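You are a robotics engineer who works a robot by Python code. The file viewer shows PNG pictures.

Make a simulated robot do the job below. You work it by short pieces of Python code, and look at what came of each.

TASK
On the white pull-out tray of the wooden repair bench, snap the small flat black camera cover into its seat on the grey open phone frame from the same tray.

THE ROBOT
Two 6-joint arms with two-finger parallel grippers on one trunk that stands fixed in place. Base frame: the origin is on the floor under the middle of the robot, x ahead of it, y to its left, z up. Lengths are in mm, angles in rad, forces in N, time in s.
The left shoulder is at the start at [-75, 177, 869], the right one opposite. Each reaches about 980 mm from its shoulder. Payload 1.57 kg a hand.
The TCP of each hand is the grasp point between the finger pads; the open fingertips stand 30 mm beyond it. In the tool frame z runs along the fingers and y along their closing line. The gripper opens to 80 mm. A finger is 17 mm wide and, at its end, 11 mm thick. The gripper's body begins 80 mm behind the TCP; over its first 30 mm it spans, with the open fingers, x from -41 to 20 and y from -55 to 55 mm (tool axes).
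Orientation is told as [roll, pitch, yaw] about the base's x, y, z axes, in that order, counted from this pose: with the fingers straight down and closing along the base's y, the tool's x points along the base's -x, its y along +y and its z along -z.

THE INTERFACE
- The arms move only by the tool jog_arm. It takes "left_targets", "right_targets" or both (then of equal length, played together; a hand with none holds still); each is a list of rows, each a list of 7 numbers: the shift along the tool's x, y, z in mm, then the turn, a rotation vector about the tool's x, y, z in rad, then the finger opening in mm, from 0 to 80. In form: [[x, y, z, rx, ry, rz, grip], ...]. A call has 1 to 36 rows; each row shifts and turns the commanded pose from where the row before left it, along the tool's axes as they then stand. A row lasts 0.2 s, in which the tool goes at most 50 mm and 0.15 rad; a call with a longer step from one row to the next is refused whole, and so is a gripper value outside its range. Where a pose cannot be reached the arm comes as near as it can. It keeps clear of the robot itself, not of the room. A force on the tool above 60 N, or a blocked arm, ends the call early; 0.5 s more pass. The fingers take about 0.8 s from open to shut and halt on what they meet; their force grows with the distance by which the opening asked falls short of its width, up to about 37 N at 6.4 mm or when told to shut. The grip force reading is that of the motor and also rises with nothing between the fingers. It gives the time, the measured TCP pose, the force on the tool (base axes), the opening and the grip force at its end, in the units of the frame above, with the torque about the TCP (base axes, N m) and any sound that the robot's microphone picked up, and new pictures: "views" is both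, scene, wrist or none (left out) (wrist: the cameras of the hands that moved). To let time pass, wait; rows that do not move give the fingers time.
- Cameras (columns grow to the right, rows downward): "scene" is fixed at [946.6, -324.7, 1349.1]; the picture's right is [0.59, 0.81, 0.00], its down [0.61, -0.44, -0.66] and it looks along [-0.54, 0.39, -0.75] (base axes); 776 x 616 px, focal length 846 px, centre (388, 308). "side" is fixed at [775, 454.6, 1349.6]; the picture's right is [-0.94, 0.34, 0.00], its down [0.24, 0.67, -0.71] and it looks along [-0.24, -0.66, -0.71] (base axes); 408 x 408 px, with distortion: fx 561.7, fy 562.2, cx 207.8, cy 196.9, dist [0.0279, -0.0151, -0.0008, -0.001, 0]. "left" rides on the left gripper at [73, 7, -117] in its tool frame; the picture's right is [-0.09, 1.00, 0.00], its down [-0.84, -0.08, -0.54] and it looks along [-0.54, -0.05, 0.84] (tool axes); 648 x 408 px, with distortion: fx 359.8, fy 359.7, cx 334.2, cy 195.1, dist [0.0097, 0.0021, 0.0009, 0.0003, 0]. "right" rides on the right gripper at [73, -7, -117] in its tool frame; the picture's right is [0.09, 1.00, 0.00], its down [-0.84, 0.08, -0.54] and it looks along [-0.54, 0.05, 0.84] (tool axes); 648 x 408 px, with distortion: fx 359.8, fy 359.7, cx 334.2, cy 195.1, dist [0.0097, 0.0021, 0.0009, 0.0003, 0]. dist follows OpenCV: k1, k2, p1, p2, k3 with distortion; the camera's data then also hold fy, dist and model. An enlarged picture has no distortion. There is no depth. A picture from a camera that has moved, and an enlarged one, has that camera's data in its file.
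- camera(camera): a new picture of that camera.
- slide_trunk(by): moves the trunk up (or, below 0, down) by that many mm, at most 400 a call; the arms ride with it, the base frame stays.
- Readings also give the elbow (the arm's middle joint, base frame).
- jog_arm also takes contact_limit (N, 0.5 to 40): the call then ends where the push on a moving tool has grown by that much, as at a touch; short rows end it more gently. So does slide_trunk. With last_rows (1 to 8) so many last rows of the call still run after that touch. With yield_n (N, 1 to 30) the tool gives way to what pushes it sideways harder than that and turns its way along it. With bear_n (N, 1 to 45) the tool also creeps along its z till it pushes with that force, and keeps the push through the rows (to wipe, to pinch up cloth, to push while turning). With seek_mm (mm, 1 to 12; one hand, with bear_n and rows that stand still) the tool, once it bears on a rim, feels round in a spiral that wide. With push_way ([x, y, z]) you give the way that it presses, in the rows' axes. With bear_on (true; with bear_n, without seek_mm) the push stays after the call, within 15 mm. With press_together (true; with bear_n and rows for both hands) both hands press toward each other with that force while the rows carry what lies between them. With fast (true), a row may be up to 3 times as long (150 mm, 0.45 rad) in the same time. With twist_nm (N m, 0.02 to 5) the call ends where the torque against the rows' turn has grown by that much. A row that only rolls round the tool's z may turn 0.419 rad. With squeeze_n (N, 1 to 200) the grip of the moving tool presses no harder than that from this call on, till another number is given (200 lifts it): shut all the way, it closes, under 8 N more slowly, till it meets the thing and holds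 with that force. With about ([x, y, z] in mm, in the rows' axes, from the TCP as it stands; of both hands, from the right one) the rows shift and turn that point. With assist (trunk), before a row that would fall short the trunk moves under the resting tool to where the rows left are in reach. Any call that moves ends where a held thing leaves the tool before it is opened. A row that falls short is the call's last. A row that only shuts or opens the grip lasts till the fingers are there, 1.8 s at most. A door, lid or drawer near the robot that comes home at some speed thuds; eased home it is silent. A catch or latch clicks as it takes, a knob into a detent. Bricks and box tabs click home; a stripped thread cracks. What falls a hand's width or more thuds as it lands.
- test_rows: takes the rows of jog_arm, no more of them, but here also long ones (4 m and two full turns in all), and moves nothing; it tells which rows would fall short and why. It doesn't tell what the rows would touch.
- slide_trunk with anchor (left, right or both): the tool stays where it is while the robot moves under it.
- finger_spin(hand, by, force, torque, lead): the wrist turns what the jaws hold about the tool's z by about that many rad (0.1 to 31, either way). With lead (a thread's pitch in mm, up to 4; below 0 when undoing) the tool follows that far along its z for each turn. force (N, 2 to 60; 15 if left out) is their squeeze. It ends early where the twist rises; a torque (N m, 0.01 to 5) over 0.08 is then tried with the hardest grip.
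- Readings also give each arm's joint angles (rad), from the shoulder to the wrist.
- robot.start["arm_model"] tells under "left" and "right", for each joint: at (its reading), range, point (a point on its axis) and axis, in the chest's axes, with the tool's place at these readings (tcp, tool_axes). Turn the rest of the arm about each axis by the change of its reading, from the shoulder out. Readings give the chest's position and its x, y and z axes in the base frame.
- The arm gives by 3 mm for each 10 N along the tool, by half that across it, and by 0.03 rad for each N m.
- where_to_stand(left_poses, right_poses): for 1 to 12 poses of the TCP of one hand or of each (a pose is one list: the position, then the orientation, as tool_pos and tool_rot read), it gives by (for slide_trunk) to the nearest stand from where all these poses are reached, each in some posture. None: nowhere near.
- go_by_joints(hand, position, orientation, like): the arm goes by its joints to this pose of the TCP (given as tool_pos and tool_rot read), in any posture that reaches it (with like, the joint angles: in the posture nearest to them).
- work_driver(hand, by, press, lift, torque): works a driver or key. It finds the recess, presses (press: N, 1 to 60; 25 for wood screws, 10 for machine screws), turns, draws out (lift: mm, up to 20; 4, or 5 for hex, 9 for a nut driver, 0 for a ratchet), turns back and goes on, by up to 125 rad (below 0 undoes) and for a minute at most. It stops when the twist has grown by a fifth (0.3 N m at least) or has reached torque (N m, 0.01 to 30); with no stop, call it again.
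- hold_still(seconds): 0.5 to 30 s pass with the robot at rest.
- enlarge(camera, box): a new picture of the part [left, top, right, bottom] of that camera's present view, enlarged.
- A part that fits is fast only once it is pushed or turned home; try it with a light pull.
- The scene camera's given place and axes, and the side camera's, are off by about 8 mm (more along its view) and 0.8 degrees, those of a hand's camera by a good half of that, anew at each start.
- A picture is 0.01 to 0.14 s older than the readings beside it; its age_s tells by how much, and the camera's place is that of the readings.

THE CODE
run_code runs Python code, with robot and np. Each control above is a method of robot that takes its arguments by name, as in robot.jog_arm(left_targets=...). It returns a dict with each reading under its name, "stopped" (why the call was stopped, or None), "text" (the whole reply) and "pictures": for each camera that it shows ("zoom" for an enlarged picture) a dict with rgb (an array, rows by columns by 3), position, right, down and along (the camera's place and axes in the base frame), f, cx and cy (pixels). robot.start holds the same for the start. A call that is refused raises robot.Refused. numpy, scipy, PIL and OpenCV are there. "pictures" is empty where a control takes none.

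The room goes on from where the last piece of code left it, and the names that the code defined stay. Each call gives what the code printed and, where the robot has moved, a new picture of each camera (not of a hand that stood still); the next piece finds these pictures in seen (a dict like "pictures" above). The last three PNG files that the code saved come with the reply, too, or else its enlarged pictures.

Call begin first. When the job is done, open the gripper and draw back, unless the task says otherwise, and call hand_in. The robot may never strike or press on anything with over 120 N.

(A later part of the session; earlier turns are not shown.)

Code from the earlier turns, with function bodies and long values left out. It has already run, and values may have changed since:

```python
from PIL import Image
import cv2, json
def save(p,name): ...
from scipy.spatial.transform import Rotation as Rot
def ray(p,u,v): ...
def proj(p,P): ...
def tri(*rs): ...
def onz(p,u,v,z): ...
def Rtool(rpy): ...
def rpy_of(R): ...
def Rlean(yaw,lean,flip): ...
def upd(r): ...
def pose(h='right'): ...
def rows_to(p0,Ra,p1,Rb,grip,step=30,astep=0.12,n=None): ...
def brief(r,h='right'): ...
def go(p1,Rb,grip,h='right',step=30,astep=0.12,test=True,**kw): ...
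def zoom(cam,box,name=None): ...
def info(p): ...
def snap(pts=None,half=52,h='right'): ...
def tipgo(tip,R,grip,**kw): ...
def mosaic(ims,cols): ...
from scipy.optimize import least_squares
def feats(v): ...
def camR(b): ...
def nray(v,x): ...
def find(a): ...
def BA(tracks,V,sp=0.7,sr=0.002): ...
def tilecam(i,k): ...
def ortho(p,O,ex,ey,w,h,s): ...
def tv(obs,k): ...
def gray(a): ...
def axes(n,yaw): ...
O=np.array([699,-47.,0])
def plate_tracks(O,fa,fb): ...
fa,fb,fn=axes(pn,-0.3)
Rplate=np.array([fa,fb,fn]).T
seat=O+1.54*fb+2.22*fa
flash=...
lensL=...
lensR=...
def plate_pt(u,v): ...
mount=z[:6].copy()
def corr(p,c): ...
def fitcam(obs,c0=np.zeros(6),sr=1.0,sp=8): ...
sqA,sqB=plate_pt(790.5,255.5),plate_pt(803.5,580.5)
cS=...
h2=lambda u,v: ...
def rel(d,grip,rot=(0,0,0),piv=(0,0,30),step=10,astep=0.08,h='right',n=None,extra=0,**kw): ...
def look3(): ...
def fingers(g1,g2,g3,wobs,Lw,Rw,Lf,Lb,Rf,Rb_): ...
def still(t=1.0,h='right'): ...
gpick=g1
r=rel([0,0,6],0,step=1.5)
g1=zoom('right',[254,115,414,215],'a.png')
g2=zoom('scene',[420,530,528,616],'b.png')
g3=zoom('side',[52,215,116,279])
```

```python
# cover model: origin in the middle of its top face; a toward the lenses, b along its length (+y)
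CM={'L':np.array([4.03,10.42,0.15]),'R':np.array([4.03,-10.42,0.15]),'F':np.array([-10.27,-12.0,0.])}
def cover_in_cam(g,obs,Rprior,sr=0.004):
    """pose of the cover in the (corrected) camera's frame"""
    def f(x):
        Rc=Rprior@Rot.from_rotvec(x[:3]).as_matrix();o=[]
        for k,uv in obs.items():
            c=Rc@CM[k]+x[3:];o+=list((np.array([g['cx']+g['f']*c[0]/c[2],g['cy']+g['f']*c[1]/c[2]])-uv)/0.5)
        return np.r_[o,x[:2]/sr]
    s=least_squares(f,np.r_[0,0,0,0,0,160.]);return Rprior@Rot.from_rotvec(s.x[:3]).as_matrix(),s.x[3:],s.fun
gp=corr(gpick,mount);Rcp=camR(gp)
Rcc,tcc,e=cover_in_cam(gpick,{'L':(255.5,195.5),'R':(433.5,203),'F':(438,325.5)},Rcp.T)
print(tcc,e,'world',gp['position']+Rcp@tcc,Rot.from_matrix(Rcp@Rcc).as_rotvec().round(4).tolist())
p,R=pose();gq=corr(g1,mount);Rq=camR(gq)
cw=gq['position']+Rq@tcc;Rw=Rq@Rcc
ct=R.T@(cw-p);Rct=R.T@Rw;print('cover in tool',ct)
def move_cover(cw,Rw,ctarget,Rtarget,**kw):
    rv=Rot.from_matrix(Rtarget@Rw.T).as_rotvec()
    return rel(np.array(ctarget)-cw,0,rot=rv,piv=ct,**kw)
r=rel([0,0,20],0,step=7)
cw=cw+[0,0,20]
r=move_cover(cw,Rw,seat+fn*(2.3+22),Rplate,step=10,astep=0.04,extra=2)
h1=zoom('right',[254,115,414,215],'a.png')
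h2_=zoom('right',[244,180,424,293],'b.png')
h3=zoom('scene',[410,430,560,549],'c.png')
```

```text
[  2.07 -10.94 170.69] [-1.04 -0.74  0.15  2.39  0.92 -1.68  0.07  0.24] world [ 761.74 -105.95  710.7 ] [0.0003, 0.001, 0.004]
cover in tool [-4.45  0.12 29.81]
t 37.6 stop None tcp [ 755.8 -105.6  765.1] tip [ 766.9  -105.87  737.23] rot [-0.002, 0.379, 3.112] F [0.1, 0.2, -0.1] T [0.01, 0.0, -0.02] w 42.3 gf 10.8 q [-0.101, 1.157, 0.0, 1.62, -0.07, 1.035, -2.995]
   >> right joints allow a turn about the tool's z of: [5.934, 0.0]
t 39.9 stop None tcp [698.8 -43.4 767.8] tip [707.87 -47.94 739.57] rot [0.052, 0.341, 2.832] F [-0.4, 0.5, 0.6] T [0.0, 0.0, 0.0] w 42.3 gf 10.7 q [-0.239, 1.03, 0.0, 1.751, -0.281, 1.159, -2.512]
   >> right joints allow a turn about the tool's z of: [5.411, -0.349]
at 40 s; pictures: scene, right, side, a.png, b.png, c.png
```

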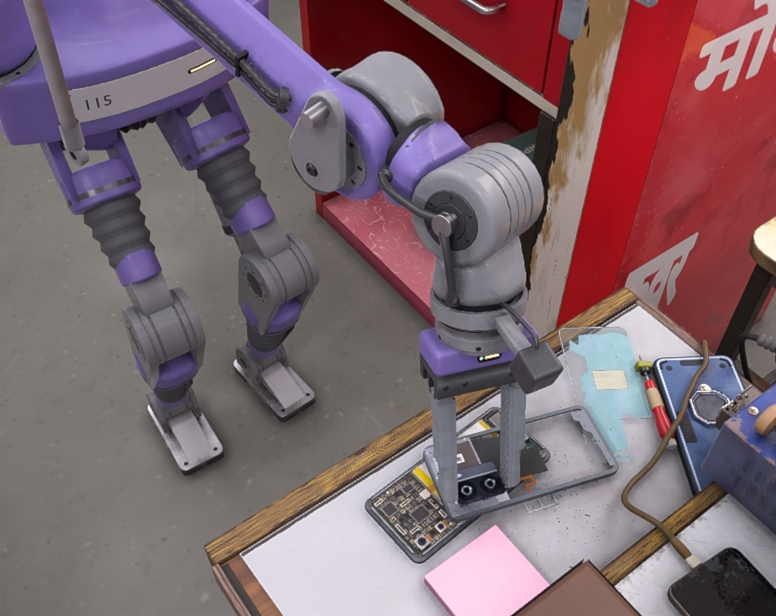

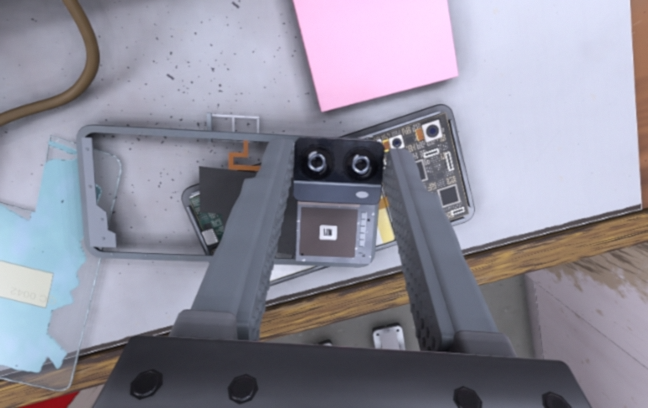

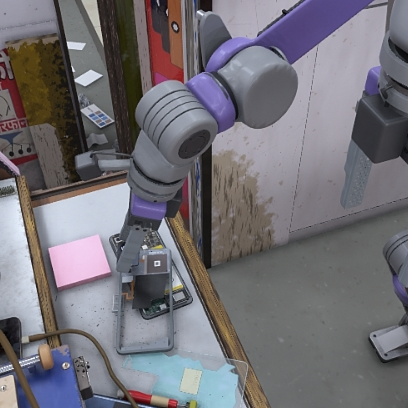

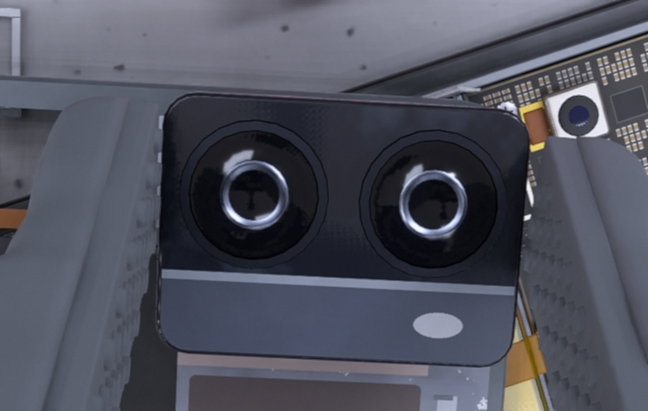

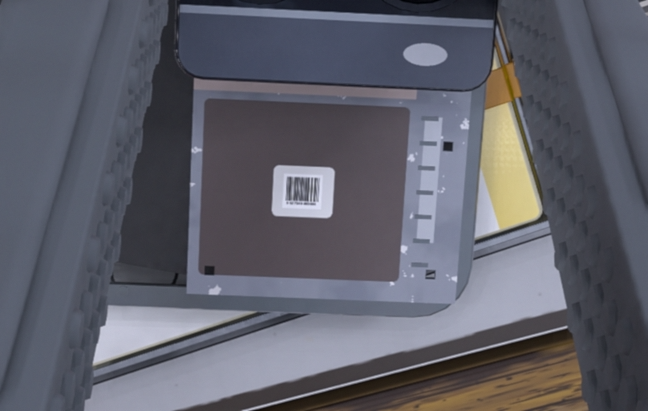

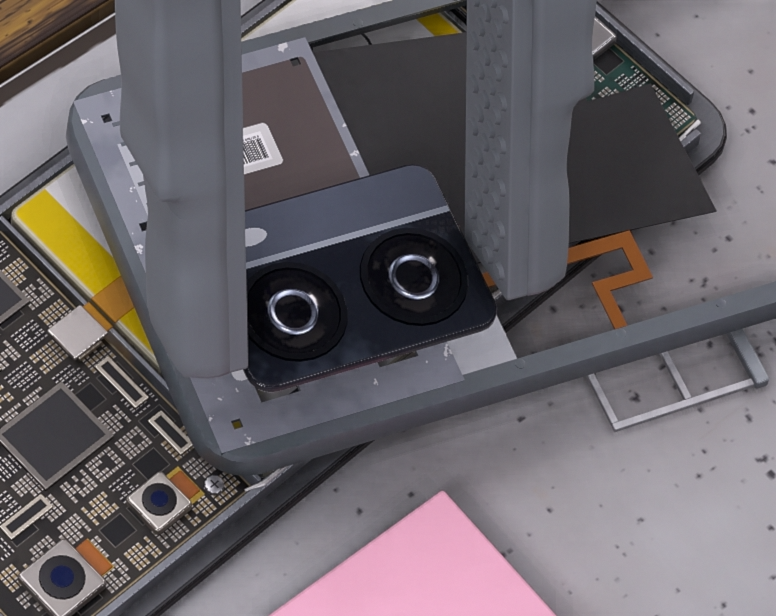

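```python
r=rel(34*fa+np.array([0,0,2.]),0,step=10,extra=2)
k1=zoom('right',[240,192,430,312],'a.png')
# reference picture of the seat from before
s=12
def hp(o): return o-cv2.GaussianBlur(o,(0,0),8)
def locate(g,refimg,refO,Wmm,Hmm,c0,pts,sr=0.15,sp=1.5,Rp=None,search=(30,10,6),thr=0.88):
    """fit the camera correction so that the plate's marks fall on the reference"""
    c=np.array(c0,float);A=hp(gray(refimg))
    for sw in search:
        B=hp(gray(ortho(corr(g,c),refO,-fb,-fa,Wmm,Hmm,s)));obs=[]
        for u,v in pts:
            w=16
            if not(w+sw<u<A.shape[1]-w-sw-1 and w+sw<v<A.shape[0]-w-sw-1):continue
            m=cv2.matchTemplate(B[v-w-sw:v+w+sw+1,u-w-sw:u+w+sw+1],A[v-w:v+w+1,u-w:u+w+1],cv2.TM_CCOEFF_NORMED)
            _,mx,_,(a,b)=cv2.minMaxLoc(m)
            if mx>thr and 0<a<2*sw and 0<b<2*sw:
                da=0.5*(m[b,a-1]-m[b,a+1])/(m[b,a-1]-2*m[b,a]+m[b,a+1]);db=0.5*(m[b-1,a]-m[b+1,a])/(m[b-1,a]-2*m[b,a]+m[b+1,a])
                W=lambda u,v:refO-fb*(u-(A.shape[1]-1)/2)/s-fa*(v-(A.shape[0]-1)/2)/s
                obs.append((proj(corr(g,c),W(u+a+da-sw,v+b+db-sw)),W(u,v)))
        f=lambda x:np.r_[np.concatenate([(proj(corr(g,x),P)-uv)/0.4 for uv,P in obs]),(x-c0)[:3]/sr,(x-c0)[3:]/sp]
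        so=least_squares(f,c,loss='soft_l1');c=so.x
    e=np.linalg.norm(so.fun[:-6].reshape(-1,2),axis=1)*0.4
    return c,len(obs),np.median(e)
O2=O-fa*16
refA=ortho(tilecam(1,'seat'),O2,-fb,-fa,64,88,s)
mask=np.zeros(refA.shape[:2],np.uint8);mask[(44-16-15)*s:(44-16+21)*s,(32-21)*s:(32+22)*s]=255
ptsA=cv2.goodFeaturesToTrack(hp(gray(refA)),150,0.01,12,mask=mask)[:,0].astype(int)
c,n,e=locate(k1,refA,O2,64,88,mount,ptsA);print(c,n,e)
refB=ortho(corr(k1,c),O2,-fb,-fa,64,88,s)
Image.fromarray(np.hstack([refA,refB])).save('b.png')
```

```text
t 41.2 stop None tcp [731.1 -51.8 768.1] tip [740.17 -56.33 739.87] rot [0.052, 0.341, 2.833] F [-0.1, -0.8, -0.9] T [0.0, -0.01, -0.02] w 42.3 gf 10.6 q [-0.216, 1.182, 0.0, 1.583, -0.271, 1.154, -2.538]
   >> right joints allow a turn about the tool's z of: [5.411, -0.349]
[-0.54 -0.33  0.23 -1.07 -3.32 -4.33] 94 0.06769513886784662
at 41 s; pictures: scene, right, side, a.png, b.png
```

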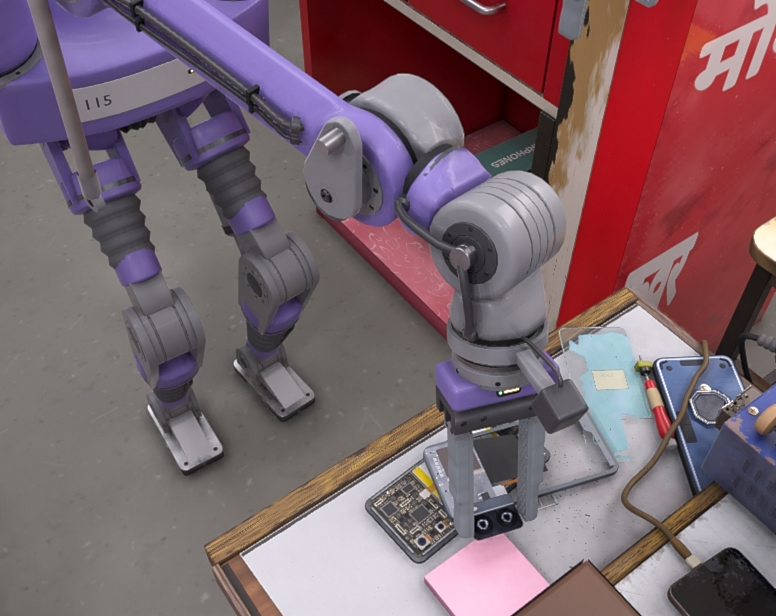

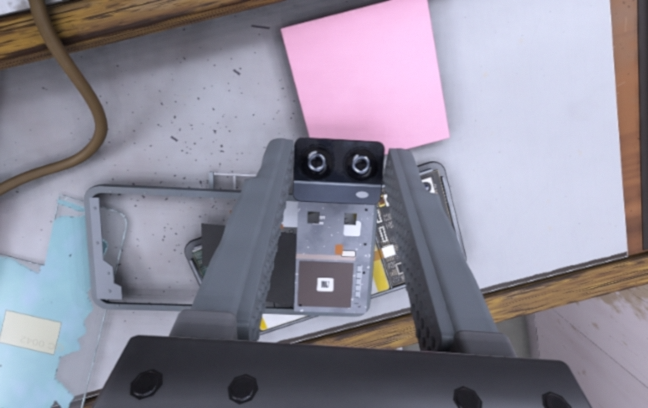

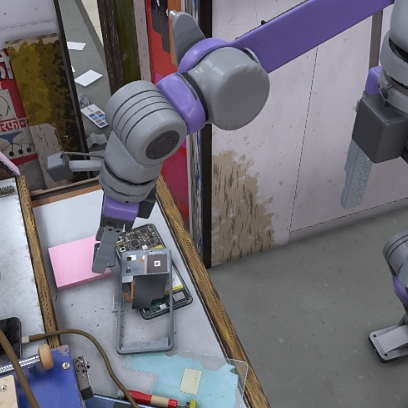

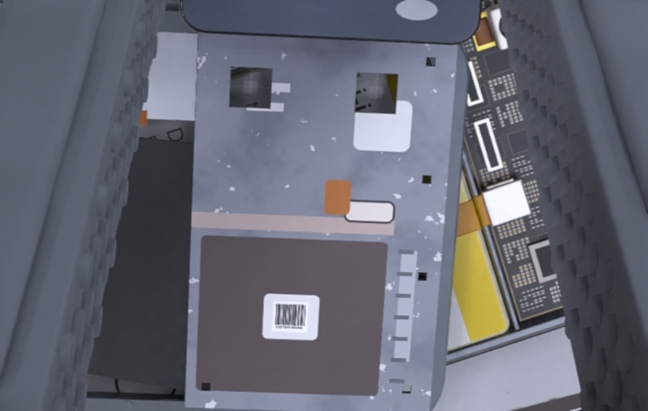

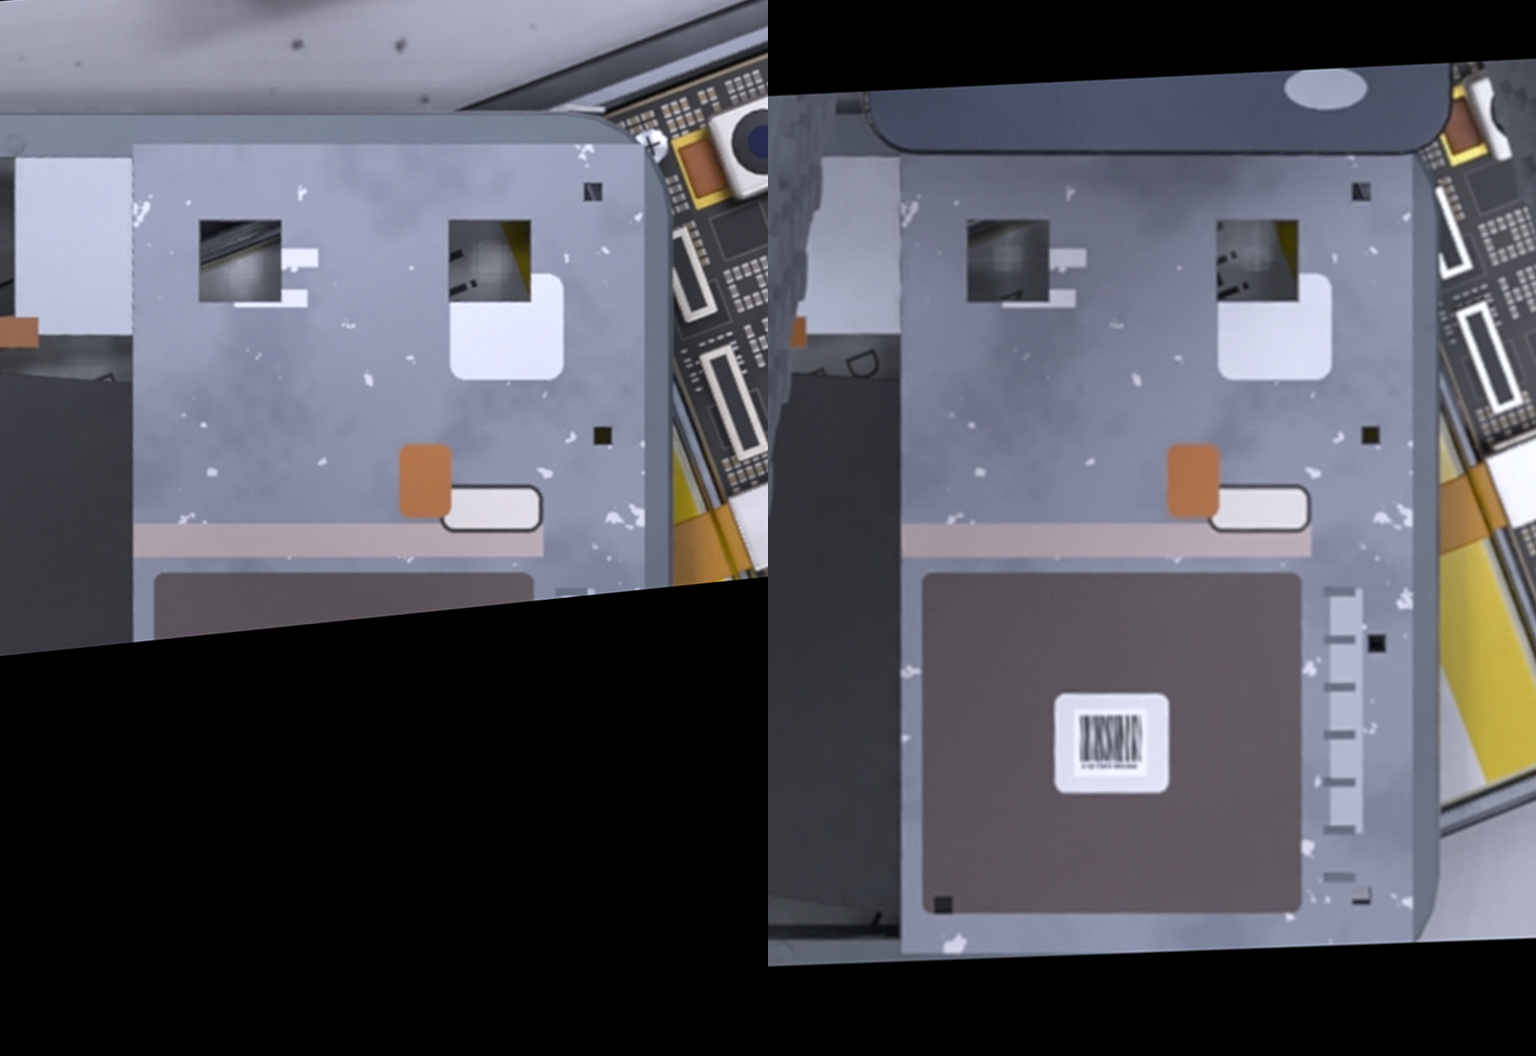

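```python
mask=np.zeros(refB.shape[:2],np.uint8);mask[545:935,140:640]=255
ptsB=cv2.goodFeaturesToTrack(hp(gray(refB)),120,0.01,12,mask=mask)[:,0].astype(int)
# refine the cover's pose in the hand camera against its own top view
covC=np.array([(lensL[0]+lensR[0])/2-4.03,(lensL[1]+lensR[1])/2,712.45])
refC=ortho(tilecam(2,'cover'),covC,[0,-1,0],[-1,0,0],48,36,s)
def cover_pose_cam(g,R0c,t0c,sr=0.01):
    A=hp(gray(refC));Rc,tc=R0c.copy(),t0c.copy()
    P2=[(10.42,4.03,0.15),(-10.42,4.03,0.15),(-12,-10.27,0),(-19.3,-5.6,0),(19.3,-5.6,0),(0,-5.6,0)]
    cam={'rgb':g['rgb'],'position':np.zeros(3),'right':np.array([1.,0,0]),'down':np.array([0,1.,0]),'along':np.array([0,0,1.]),'f':g['f'],'cx':g['cx'],'cy':g['cy']}
    return ortho(cam,tc,-Rc[:,1],-Rc[:,0],48,36,s)
def measure(show=True):
    g=zoom('right',[244,128,434,248]);g_=zoom('right',[244,190,434,310])
    c,n,e=locate(g_,refB,O2,64,88,mount,ptsB)
    q=corr(g,c);Rq=camR(q);cw=q['position']+Rq@tcc;Rw=Rq@Rcc
    d=Rplate.T@(cw-seat);rv=Rot.from_matrix(Rplate.T@Rw).as_rotvec()
    print('marks',n,round(e,2),'c',c,'| cover-seat (a,b,gap)',d-[0,0,2.3],'rot',rv.round(4).tolist())
    return g,g_,cw,Rw,d-[0,0,2.3],rv
q=corr(k1,c);Rq=camR(q);cw=q['position']+Rq@tcc;Rw=Rq@Rcc
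print(Rplate.T@(cw-seat),Rot.from_matrix(Rplate.T@Rw).as_rotvec().round(4).tolist())
r=move_cover(cw,Rw,seat+fn*(2.3+16),Rplate,step=10,extra=2)
g,g_,cw,Rw,d,rv=measure()
r=move_cover(cw,Rw,seat+fn*(2.3+5),Rplate,step=3,extra=2,contact_limit=3)
g,g_,cw,Rw,d,rv=measure()
save(g,'a.png');Image.fromarray(np.hstack([refC,cover_pose_cam(g,Rcc,tcc)])).save('b.png')
h3=zoom('scene',[420,455,540,550],'c.png')
```

```text
[33.81 -0.86 26.74] [-0.0038, -0.0012, 0.001]
t 42.5 stop None tcp [699.4 -42.6 761.1] tip [708.36 -47.03 732.81] rot [0.05, 0.336, 2.833] F [0.0, -0.2, 0.1] T [0.01, -0.02, 0.01] w 42.3 gf 11.1 q [-0.237, 1.04, 0.0, 1.759, -0.272, 1.161, -2.519]
   >> right joints allow a turn about the tool's z of: [5.411, -0.349]
marks 71 0.06 c [-0.5  -0.35  0.11 -1.77 -4.61 -4.72] | cover-seat (a,b,gap) [ 0.88 -0.25 15.68] rot [-0.0003, 0.0037, 0.0031]
t 43.9 stop None tcp [697.2 -41.  749.9] tip [706.23 -45.26 721.61] rot [0.04, 0.337, 2.821] F [0.4, 0.2, 0.6] T [0.0, 0.06, -0.01] w 42.3 gf 10.0 q [-0.237, 1.049, 0.0, 1.787, -0.271, 1.157, -2.508]
   >> right joints allow a turn about the tool's z of: [5.411, -0.349]
marks 73 0.05 c [-0.49 -0.31  0.17 -0.9  -4.43 -5.01] | cover-seat (a,b,gap) [0.07 0.81 4.95] rot [0.0091, 0.0006, -0.0058]
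at 44 s; pictures: scene, right, side, a.png, b.png, c.png
```

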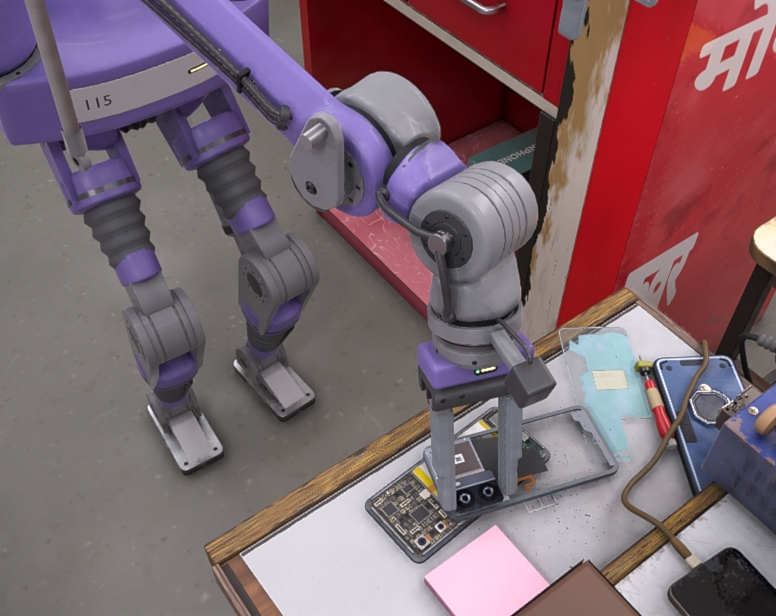

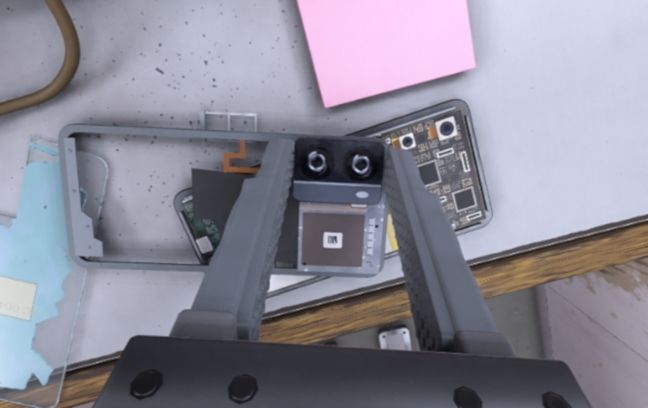

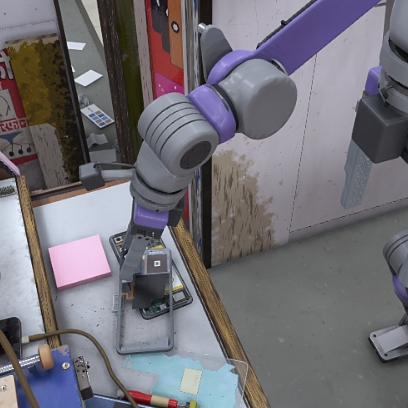

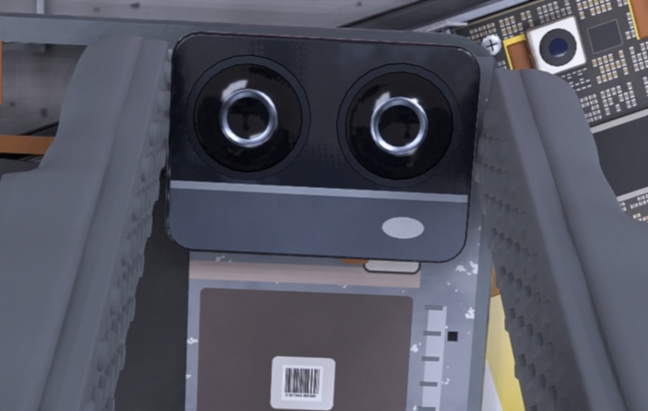

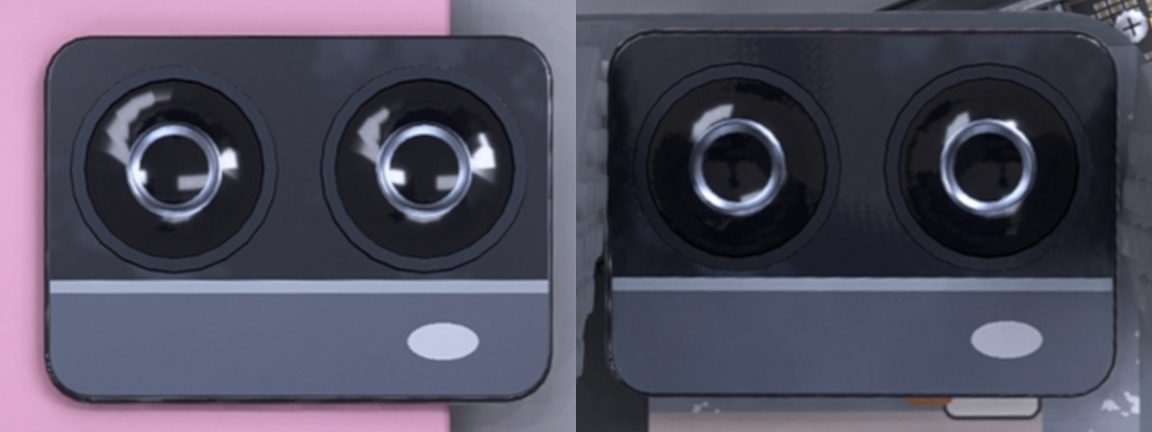

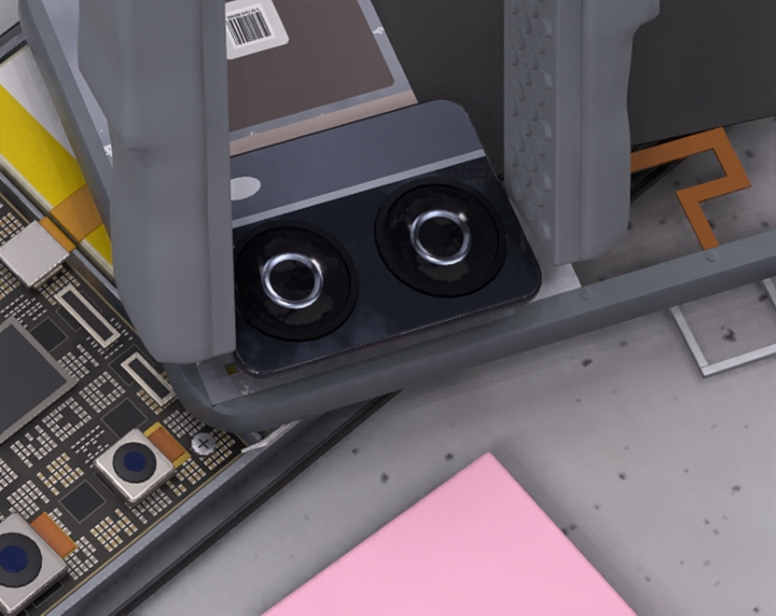

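```python
def plateB(u,v): return O2-fb*(u-383.5)/12-fa*(v-527.5)/12
c,n,e=locate(g_,refB,O2,64,88,mount,ptsB)
for nm,a,b in (('L',(249,118),(441,237.5)),('R',(399.5,125),(293,281))):
    P,e=tri(ray(corr(g,c),*a),ray(corr(h3,cS),*b));print(nm,Rplate.T@(P-seat),e)
print('label in scene',proj(corr(h3,cS),plateB(1111-768,743)),'sqA',proj(corr(h3,cS),sqA))
r=rel(-d[0]*fa-d[1]*fb-2.0*fn,0,rot=Rplate@(-rv*0.7),piv=ct,step=1.5,extra=2,contact_limit=3)
g,g_,cw,Rw,d,rv=measure()
save(g,'a.png');h3=zoom('scene',[420,455,540,550],'c.png')
```

```text
L [ 4.36 11.24  8.44] [0.11, 0.11]
R [ 4.33 -9.51  8.27] [0.1, 0.1]
label in scene [246.8   27.05] sqA [232.34 368.02]
t 44.9 stop None tcp [697.7 -42.  749.2] tip [706.82 -46.57 720.99] rot [0.053, 0.343, 2.834] F [0.5, -0.2, 0.3] T [0.03, -0.01, -0.01] w 42.3 gf 10.8 q [-0.239, 1.049, 0.0, 1.792, -0.281, 1.157, -2.513]
   >> right joints allow a turn about the tool's z of: [5.411, -0.349]
marks 71 0.05 c [-0.5  -0.32  0.17 -1.33 -4.39 -3.13] | cover-seat (a,b,gap) [ 0.19 -0.25  3.97] rot [-0.0024, -0.0056, 0.0022]
at 45 s; pictures: scene, side, a.png, c.png
```

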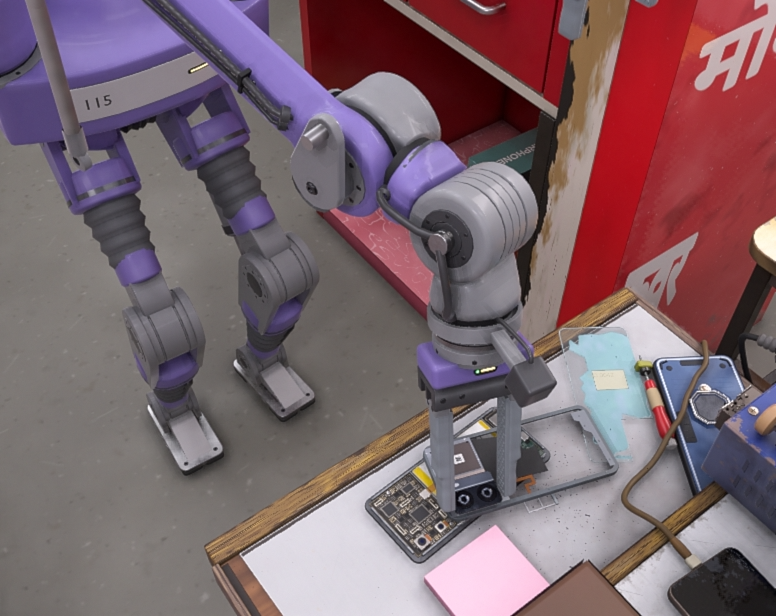

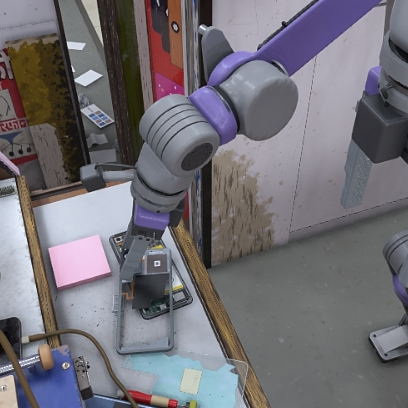

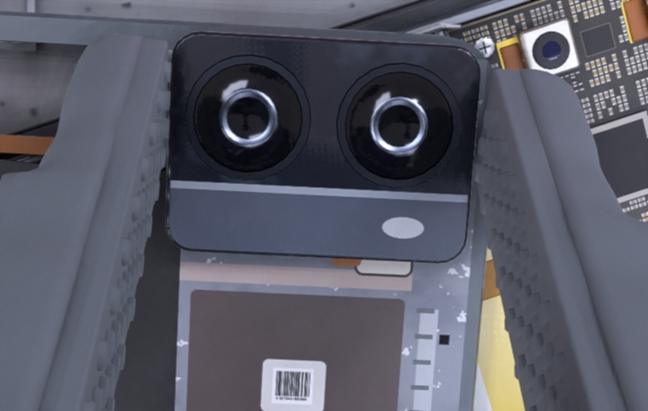

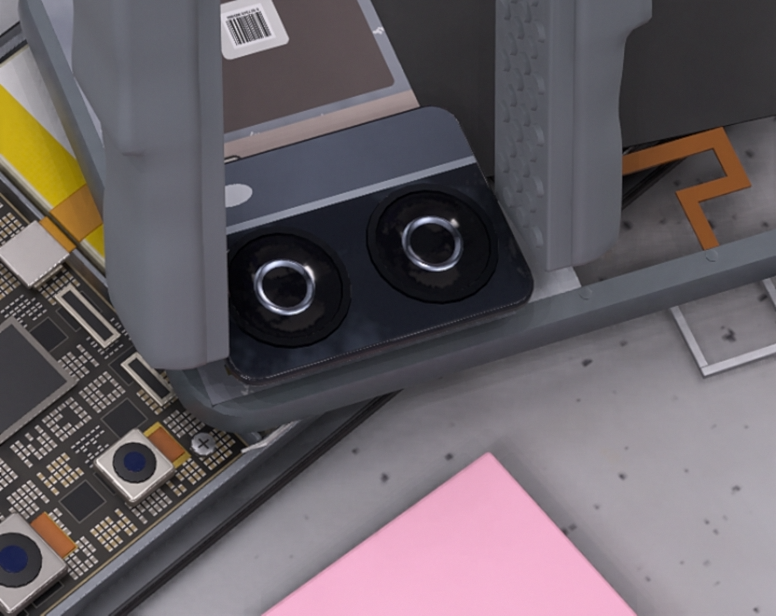

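```python
tcc=tcc*(1-0.95/170)
g,g_,cw,Rw,d,rv=measure()
for k in range(7):
    dz=min(1.5,max(0.7,d[2]-0.3))
    r=rel(-0.6*d[0]*fa-0.6*d[1]*fb-dz*fn,0,step=1.5,contact_limit=3);f=still(1.0)
    g,g_,cw,Rw,d,rv=measure()
    if f[2]>1.3 or d[2]<0.35 or r['stopped']:break
save(g,'a.png');h3=zoom('scene',[420,455,540,550],'c.png')
```

```text
marks 71 0.05 c [-0.5  -0.32  0.17 -1.33 -4.39 -3.13] | cover-seat (a,b,gap) [ 0.31 -0.2   4.92] rot [-0.0024, -0.0056, 0.0022]
t 45.6 stop None tcp [697.4 -42.7 747.3] tip [706.52 -47.27 719.09] rot [0.053, 0.343, 2.834] F [0.0, -0.5, 0.2] T [0.0, 0.01, 0.02] w 42.3 gf 10.2 q [-0.239, 1.051, 0.0, 1.794, -0.281, 1.155, -2.513]
   >> right joints allow a turn about the tool's z of: [5.411, -0.349]
  still F [0.1, 0.2, 0.4] T [0.01, 0.0, -0.01] tcp [697.4, -42.7, 747.3] w 42.3 []
marks 71 0.07 c [-0.53 -0.31  0.17 -1.75 -3.79 -4.21] | cover-seat (a,b,gap) [ 0.39 -0.1   3.37] rot [-0.0016, -0.0055, 0.0021]
t 47.5 stop None tcp [697.  -41.8 746.5] tip [706.12 -46.37 718.29] rot [0.053, 0.343, 2.834] F [-0.7, 0.5, 0.0] T [0.02, 0.02, -0.02] w 42.3 gf 10.1 q [-0.239, 1.051, 0.0, 1.799, -0.281, 1.157, -2.513]
   >> right joints allow a turn about the tool's z of: [5.411, -0.349]
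  still F [0.2, -0.8, -0.2] T [0.03, 0.01, -0.03] tcp [697.1, -41.9, 746.4] w 42.3 []
marks 72 0.07 c [-0.45 -0.38  0.04 -2.79 -4.35 -4.13] | cover-seat (a,b,gap) [0.01 0.03 1.81] rot [-0.0031, -0.0043, 0.0022]
t 49.1 stop None tcp [697.5 -40.8 744.5] tip [706.62 -45.37 716.29] rot [0.053, 0.343, 2.834] F [0.6, 0.4, 1.1] T [-0.02, 0.0, 0.0] w 42.3 gf 10.2 q [-0.239, 1.054, 0.0, 1.801, -0.281, 1.157, -2.513]
   >> right joints allow a turn about the tool's z of: [5.411, -0.349]
  still F [0.4, 0.1, -0.4] T [0.0, 0.01, 0.03] tcp [697.5, -40.8, 744.6] w 42.3 []
marks 73 0.06 c [-0.56 -0.34  0.18 -1.16 -2.76 -3.85] | cover-seat (a,b,gap) [0.06 0.13 0.39] rot [-0.0029, -0.0064, 0.0024]
t 51.0 stop stopped in row 1 (right hand): the force on the tool changed by as much as was asked; the commanded pose now lies on the row's line, as far along as the tool got tcp [697.3 -40.9 744.1] tip [706.37 -45.45 715.87] rot [0.053, 0.341, 2.834] F [-0.8, -0.1, 1.3] T [0.05, 0.02, 0.03] w 42.3 gf 10.6 q [-0.239, 1.054, 0.0, 1.803, -0.281, 1.157, -2.513]
   >> right joints allow a turn about the tool's z of: [5.411, -0.349]
   >> heard: snap
   >> stopped in row 1 (right hand): the force on the tool changed by as much as was asked; the commanded pose now lies on the row's line, as far along as the tool got
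  still F [0.6, -0.1, 1.9] T [-0.01, -0.03, -0.02] tcp [697.3, -40.8, 744.1] w 42.3 []
marks 73 0.11 c [-0.81 -0.18  0.31 -1.3  -3.2  -4.15] | cover-seat (a,b,gap) [-0.04 -0.11  0.16] rot [-0.0047, -0.0039, 0.0016]
at 52 s; pictures: scene, right, side, a.png, c.png
```

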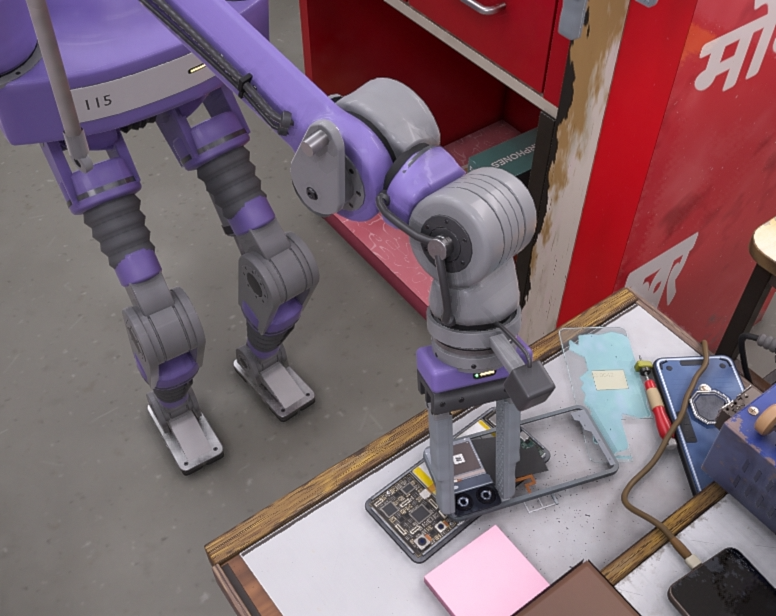

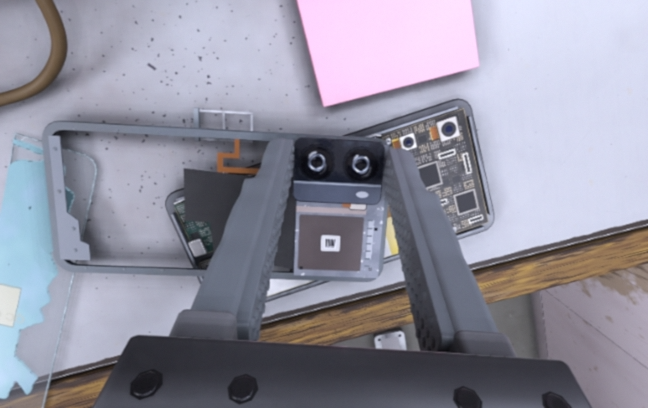

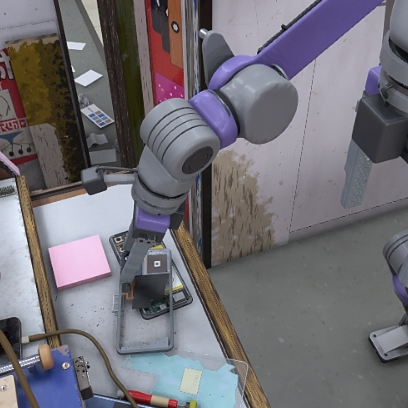

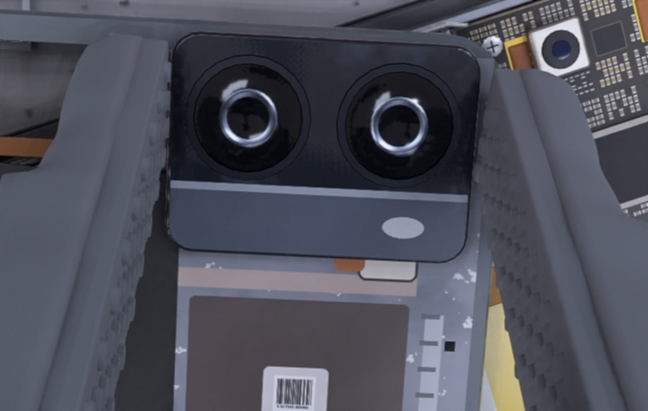

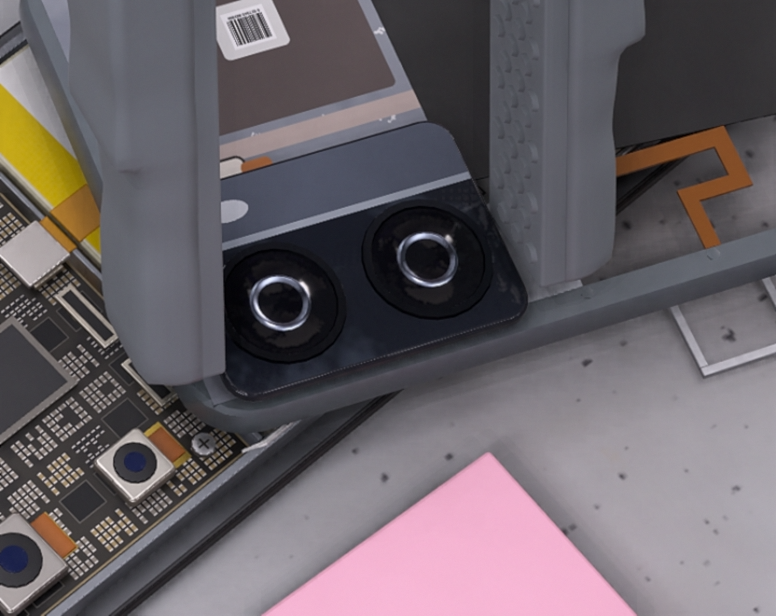

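```python
hbefore=h3
r=rel(2.2*fn,0,step=0.75,contact_limit=4);f=still(1.0)
g,g_,cw,Rw,d,rv=measure()
save(g,'a.png');h3=zoom('scene',[420,455,540,550],'c.png')
Image.fromarray(np.hstack([hbefore['rgb'],h3['rgb']])).save('c.png')
```

```text
t 53.0 stop None tcp [696.9 -43.5 745.5] tip [706.04 -48.08 717.3 ] rot [0.053, 0.344, 2.833] F [0.8, -0.7, 0.5] T [0.02, -0.01, -0.02] w 42.3 gf 10.1 q [-0.239, 1.051, 0.0, 1.799, -0.281, 1.157, -2.513]
   >> right joints allow a turn about the tool's z of: [5.411, -0.349]
   >> heard: pop
  still F [-0.3, 0.3, -0.7] T [0.02, 0.01, 0.01] tcp [696.9, -43.5, 745.4] w 42.3 []
marks 72 0.07 c [-0.49 -0.32  0.2  -1.81 -3.62 -4.92] | cover-seat (a,b,gap) [-0.22 -0.22  2.18] rot [-0.0018, -0.0049, 0.0018]
at 54 s; pictures: scene, side, a.png, c.png
```

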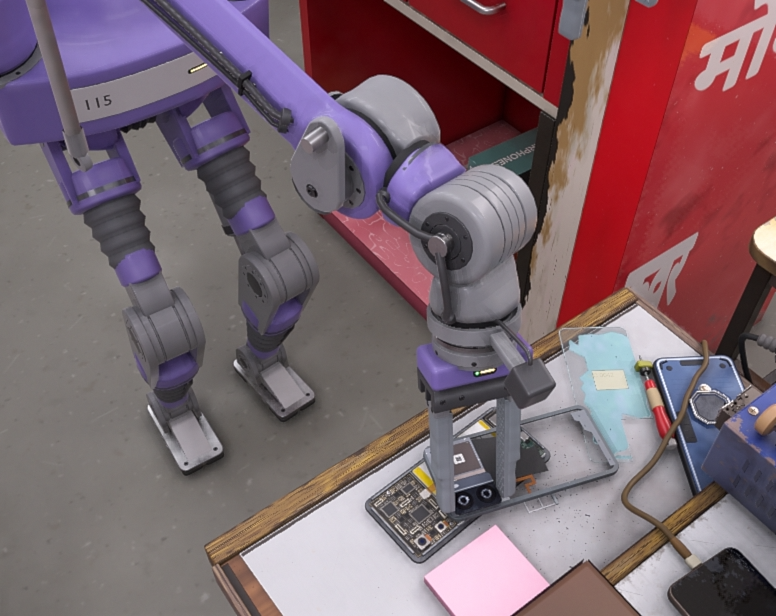

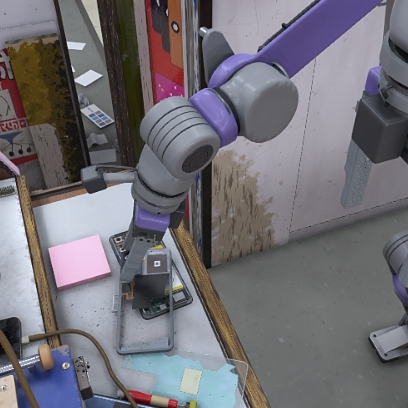

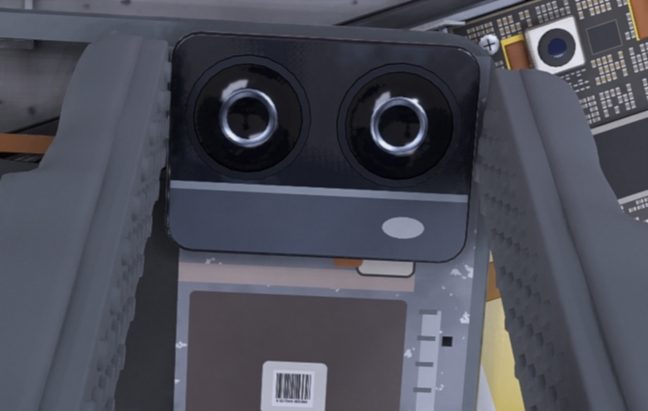

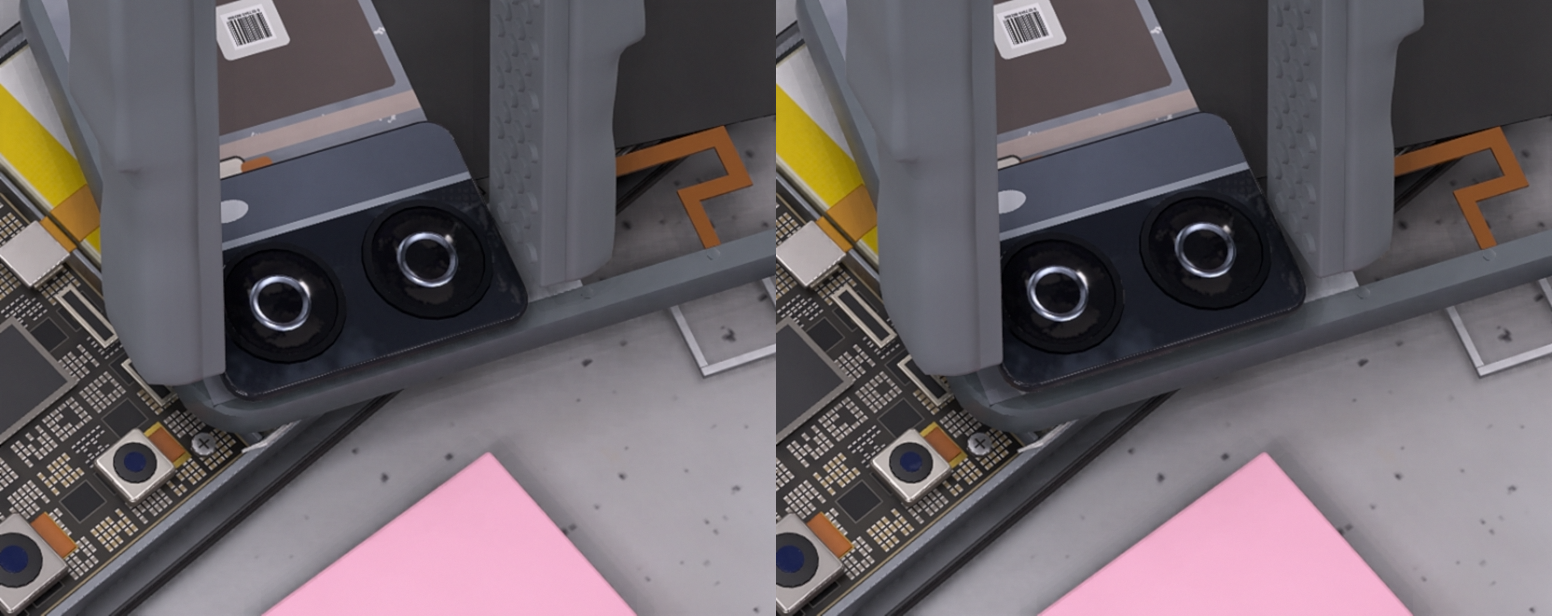

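```python
def frame_shift(a,b):
    A,B=gray(a['rgb']),gray(b['rgb']);o=[]
    for nm,(u,v) in (('label',(255,32)),('flex',(715,160)),('rail',(690,255)),('board',(135,461))):
        w=22;sw=9
        if v-w-sw<0: v=w+sw
        m=cv2.matchTemplate(B[v-w-sw:v+w+sw+1,u-w-sw:u+w+sw+1],A[v-w:v+w+1,u-w:u+w+1],cv2.TM_CCOEFF_NORMED)
        _,mx,_,(i,j)=cv2.minMaxLoc(m)
        if 0<i<2*sw and 0<j<2*sw:
            da=0.5*(m[j,i-1]-m[j,i+1])/(m[j,i-1]-2*m[j,i]+m[j,i+1]);db=0.5*(m[j-1,i]-m[j+1,i])/(m[j-1,i]-2*m[j,i]+m[j+1,i])
        else: da=db=0
        o.append(f'{nm} ({i+da-sw:.1f},{j+db-sw:.1f}) {mx:.2f}')
    print('   scene px shift:',' '.join(o))
frame_shift(hbefore,h3);href=h3
r=rel(-d[0]*fa-d[1]*fb-1.6*fn,0,step=1.0,contact_limit=3);f=still(0.7)
g,g_,cw,Rw,d,rv=measure()
for k in range(7):
    r=rel(-0.6*fn,0,step=1.0,contact_limit=6);f=still(0.7)
    g,g_,cw,Rw,d,rv=measure();h3=zoom('scene',[420,455,540,550]);frame_shift(href,h3)
    if f[2]>7.5 or abs(rv[0])>0.03 or abs(rv[1])>0.03:break
save(g,'a.png');save(h3,'c.png')
```

```text
scene px shift: label (0.7,-0.8) 0.97 flex (0.1,0.8) 0.99 rail (0.1,0.8) 0.99 board (0.0,-0.1) 1.00
t 54.8 stop None tcp [698.1 -41.7 744.5] tip [707.24 -46.28 716.3 ] rot [0.053, 0.344, 2.833] F [0.1, 0.4, -0.3] T [-0.01, 0.01, 0.03] w 42.3 gf 10.6 q [-0.239, 1.054, 0.0, 1.803, -0.281, 1.157, -2.513]
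   >> right joints allow a turn about the tool's z of: [5.411, -0.349]
  still F [0.2, 1.1, -0.2] T [-0.01, 0.01, 0.0] tcp [698.1, -41.7, 744.5] w 42.3 []
marks 72 0.06 c [-0.5  -0.3   0.22 -0.95 -4.13 -4.07] | cover-seat (a,b,gap) [-0.12 -0.12  0.19] rot [-0.0018, -0.0051, 0.0019]
t 55.8 stop None tcp [698.1 -41.7 744.5] tip [707.24 -46.28 716.3 ] rot [0.053, 0.344, 2.833] F [-1.4, -0.3, 1.1] T [-0.03, 0.05, 0.0] w 42.3 gf 11.2 q [-0.239, 1.054, 0.0, 1.803, -0.281, 1.157, -2.513]
   >> right joints allow a turn about the tool's z of: [5.411, -0.349]
  still F [-0.1, 0.6, -0.1] T [-0.02, 0.02, 0.0] tcp [698.1, -41.7, 744.5] w 42.3 []
marks 72 0.06 c [-0.5  -0.3   0.22 -0.94 -4.12 -4.08] | cover-seat (a,b,gap) [-0.13 -0.12  0.21] rot [-0.0018, -0.0052, 0.0018]
   scene px shift: label (0.0,0.0) 1.00 flex (0.0,-0.0) 1.00 rail (-0.0,-0.0) 0.99 board (0.0,-0.0) 1.00
t 56.9 stop None tcp [698.1 -41.7 744.1] tip [707.24 -46.28 715.9 ] rot [0.053, 0.344, 2.833] F [-0.2, 0.6, 1.4] T [-0.01, -0.04, -0.01] w 42.3 gf 10.6 q [-0.239, 1.054, 0.0, 1.803, -0.281, 1.155, -2.513]
   >> right joints allow a turn about the tool's z of: [5.411, -0.349]
  still F [0.0, 0.2, 2.3] T [0.02, -0.04, -0.05] tcp [698.0, -41.7, 744.1] w 42.3 []
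marks 71 0.12 c [-0.83  0.14  0.3  -1.75 -4.73 -4.59] | cover-seat (a,b,gap) [-0.06 -0.06  0.16] rot [-0.0063, -0.0027, 0.0019]
   scene px shift: label (-0.9,0.9) 0.99 flex (-0.1,-1.6) 0.98 rail (-0.2,-1.8) 0.98 board (0.0,-0.0) 1.00
t 58.0 stop None tcp [698.  -41.6 744. ] tip [707.14 -46.18 715.8 ] rot [0.053, 0.344, 2.833] F [-0.2, -0.3, 4.1] T [-0.01, -0.06, 0.0] w 42.3 gf 10.5 q [-0.239, 1.054, 0.0, 1.805, -0.281, 1.155, -2.513]
   >> right joints allow a turn about the tool's z of: [5.411, -0.349]
  still F [0.3, -0.1, 3.6] T [0.0, -0.04, 0.01] tcp [697.9, -41.6, 744.0] w 42.3 []
marks 73 0.12 c [-0.86  0.21  0.22 -1.79 -4.9  -4.58] | cover-seat (a,b,gap) [-0.08 -0.05  0.11] rot [-0.0067, -0.0029, 0.0028]
   scene px shift: label (-1.0,0.6) 0.97 flex (-0.5,-1.8) 0.98 rail (-0.7,-2.1) 0.98 board (-0.1,-0.1) 1.00
t 59.1 stop None tcp [698.  -42.6 743.6] tip [707.23 -47.11 715.41] rot [0.05, 0.346, 2.834] F [1.8, -1.0, 5.8] T [0.0, -0.06, -0.02] w 42.3 gf 10.2 q [-0.239, 1.054, 0.0, 1.806, -0.281, 1.155, -2.513]
   >> right joints allow a turn about the tool's z of: [5.411, -0.349]
  still F [-0.6, 0.5, 5.3] T [0.0, -0.01, -0.01] tcp [697.8, -42.6, 743.6] w 42.3 []
marks 71 0.13 c [-0.86  0.26  0.05 -1.78 -4.64 -4.53] | cover-seat (a,b,gap) [-0.11 -0.05  0.09] rot [-0.0065, -0.0037, 0.0038]
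   scene px shift: label (-1.9,-0.5) 0.95 flex (-0.9,-2.4) 0.98 rail (-1.3,-2.6) 0.97 board (-0.1,-0.2) 0.99
t 60.2 stop None tcp [697.8 -42.6 743.6] tip [707.03 -47.11 715.41] rot [0.05, 0.346, 2.834] F [0.6, 0.2, 5.0] T [0.01, -0.04, 0.01] w 42.3 gf 10.3 q [-0.239, 1.052, 0.0, 1.806, -0.281, 1.155, -2.513]
   >> right joints allow a turn about the tool's z of: [5.411, -0.349]
  still F [-0.3, -0.2, 5.1] T [-0.01, 0.01, -0.02] tcp [697.7, -42.6, 743.6] w 42.3 []
marks 71 0.12 c [-0.85  0.23 -0.01 -1.74 -4.68 -4.52] | cover-seat (a,b,gap) [-0.12 -0.06  0.09] rot [-0.0063, -0.0034, 0.0042]
   scene px shift: label (-1.8,-1.1) 0.98 flex (-1.2,-2.8) 0.98 rail (-1.7,-3.1) 0.98 board (-0.2,-0.3) 0.99
t 61.3 stop None tcp [697.7 -42.6 743.5] tip [706.93 -47.11 715.31] rot [0.05, 0.346, 2.834] F [-1.0, -0.6, 7.0] T [0.03, -0.01, -0.07] w 42.3 gf 10.3 q [-0.239, 1.054, 0.0, 1.806, -0.281, 1.155, -2.513]
   >> right joints allow a turn about the tool's z of: [5.411, -0.349]
  still F [-0.6, 0.6, 6.9] T [-0.02, -0.01, 0.0] tcp [697.9, -42.7, 743.5] w 42.3 []
marks 71 0.13 c [-0.98  0.37  0.09 -2.1  -4.82 -4.55] | cover-seat (a,b,gap) [-0.09 -0.05  0.02] rot [-0.0076, -0.0019, 0.0034]
   scene px shift: label (-2.0,0.2) 0.99 flex (-1.2,-2.4) 0.97 rail (-1.5,-2.6) 0.97 board (-0.1,-0.0) 0.99
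t 62.4 stop None tcp [697.9 -42.7 743.5] tip [707.14 -47.25 715.32] rot [0.051, 0.347, 2.833] F [0.1, 0.3, 5.9] T [0.0, -0.06, -0.06] w 42.3 gf 11.1 q [-0.239, 1.054, 0.0, 1.806, -0.281, 1.155, -2.513]
   >> right joints allow a turn about the tool's z of: [5.411, -0.349]
  still F [-0.1, 0.2, 7.0] T [0.01, -0.04, -0.02] tcp [697.9, -42.7, 743.5] w 42.3 []
marks 72 0.12 c [-1.02  0.4   0.16 -2.13 -4.78 -4.51] | cover-seat (a,b,gap) [-0.08 -0.05 -0.  ] rot [-0.008, -0.0018, 0.0027]
   scene px shift: label (-2.2,1.1) 0.98 flex (-1.3,-2.0) 0.98 rail (-1.6,-2.2) 0.97 board (-0.2,0.1) 0.99
at 63 s; pictures: scene, side, a.png, c.png
```

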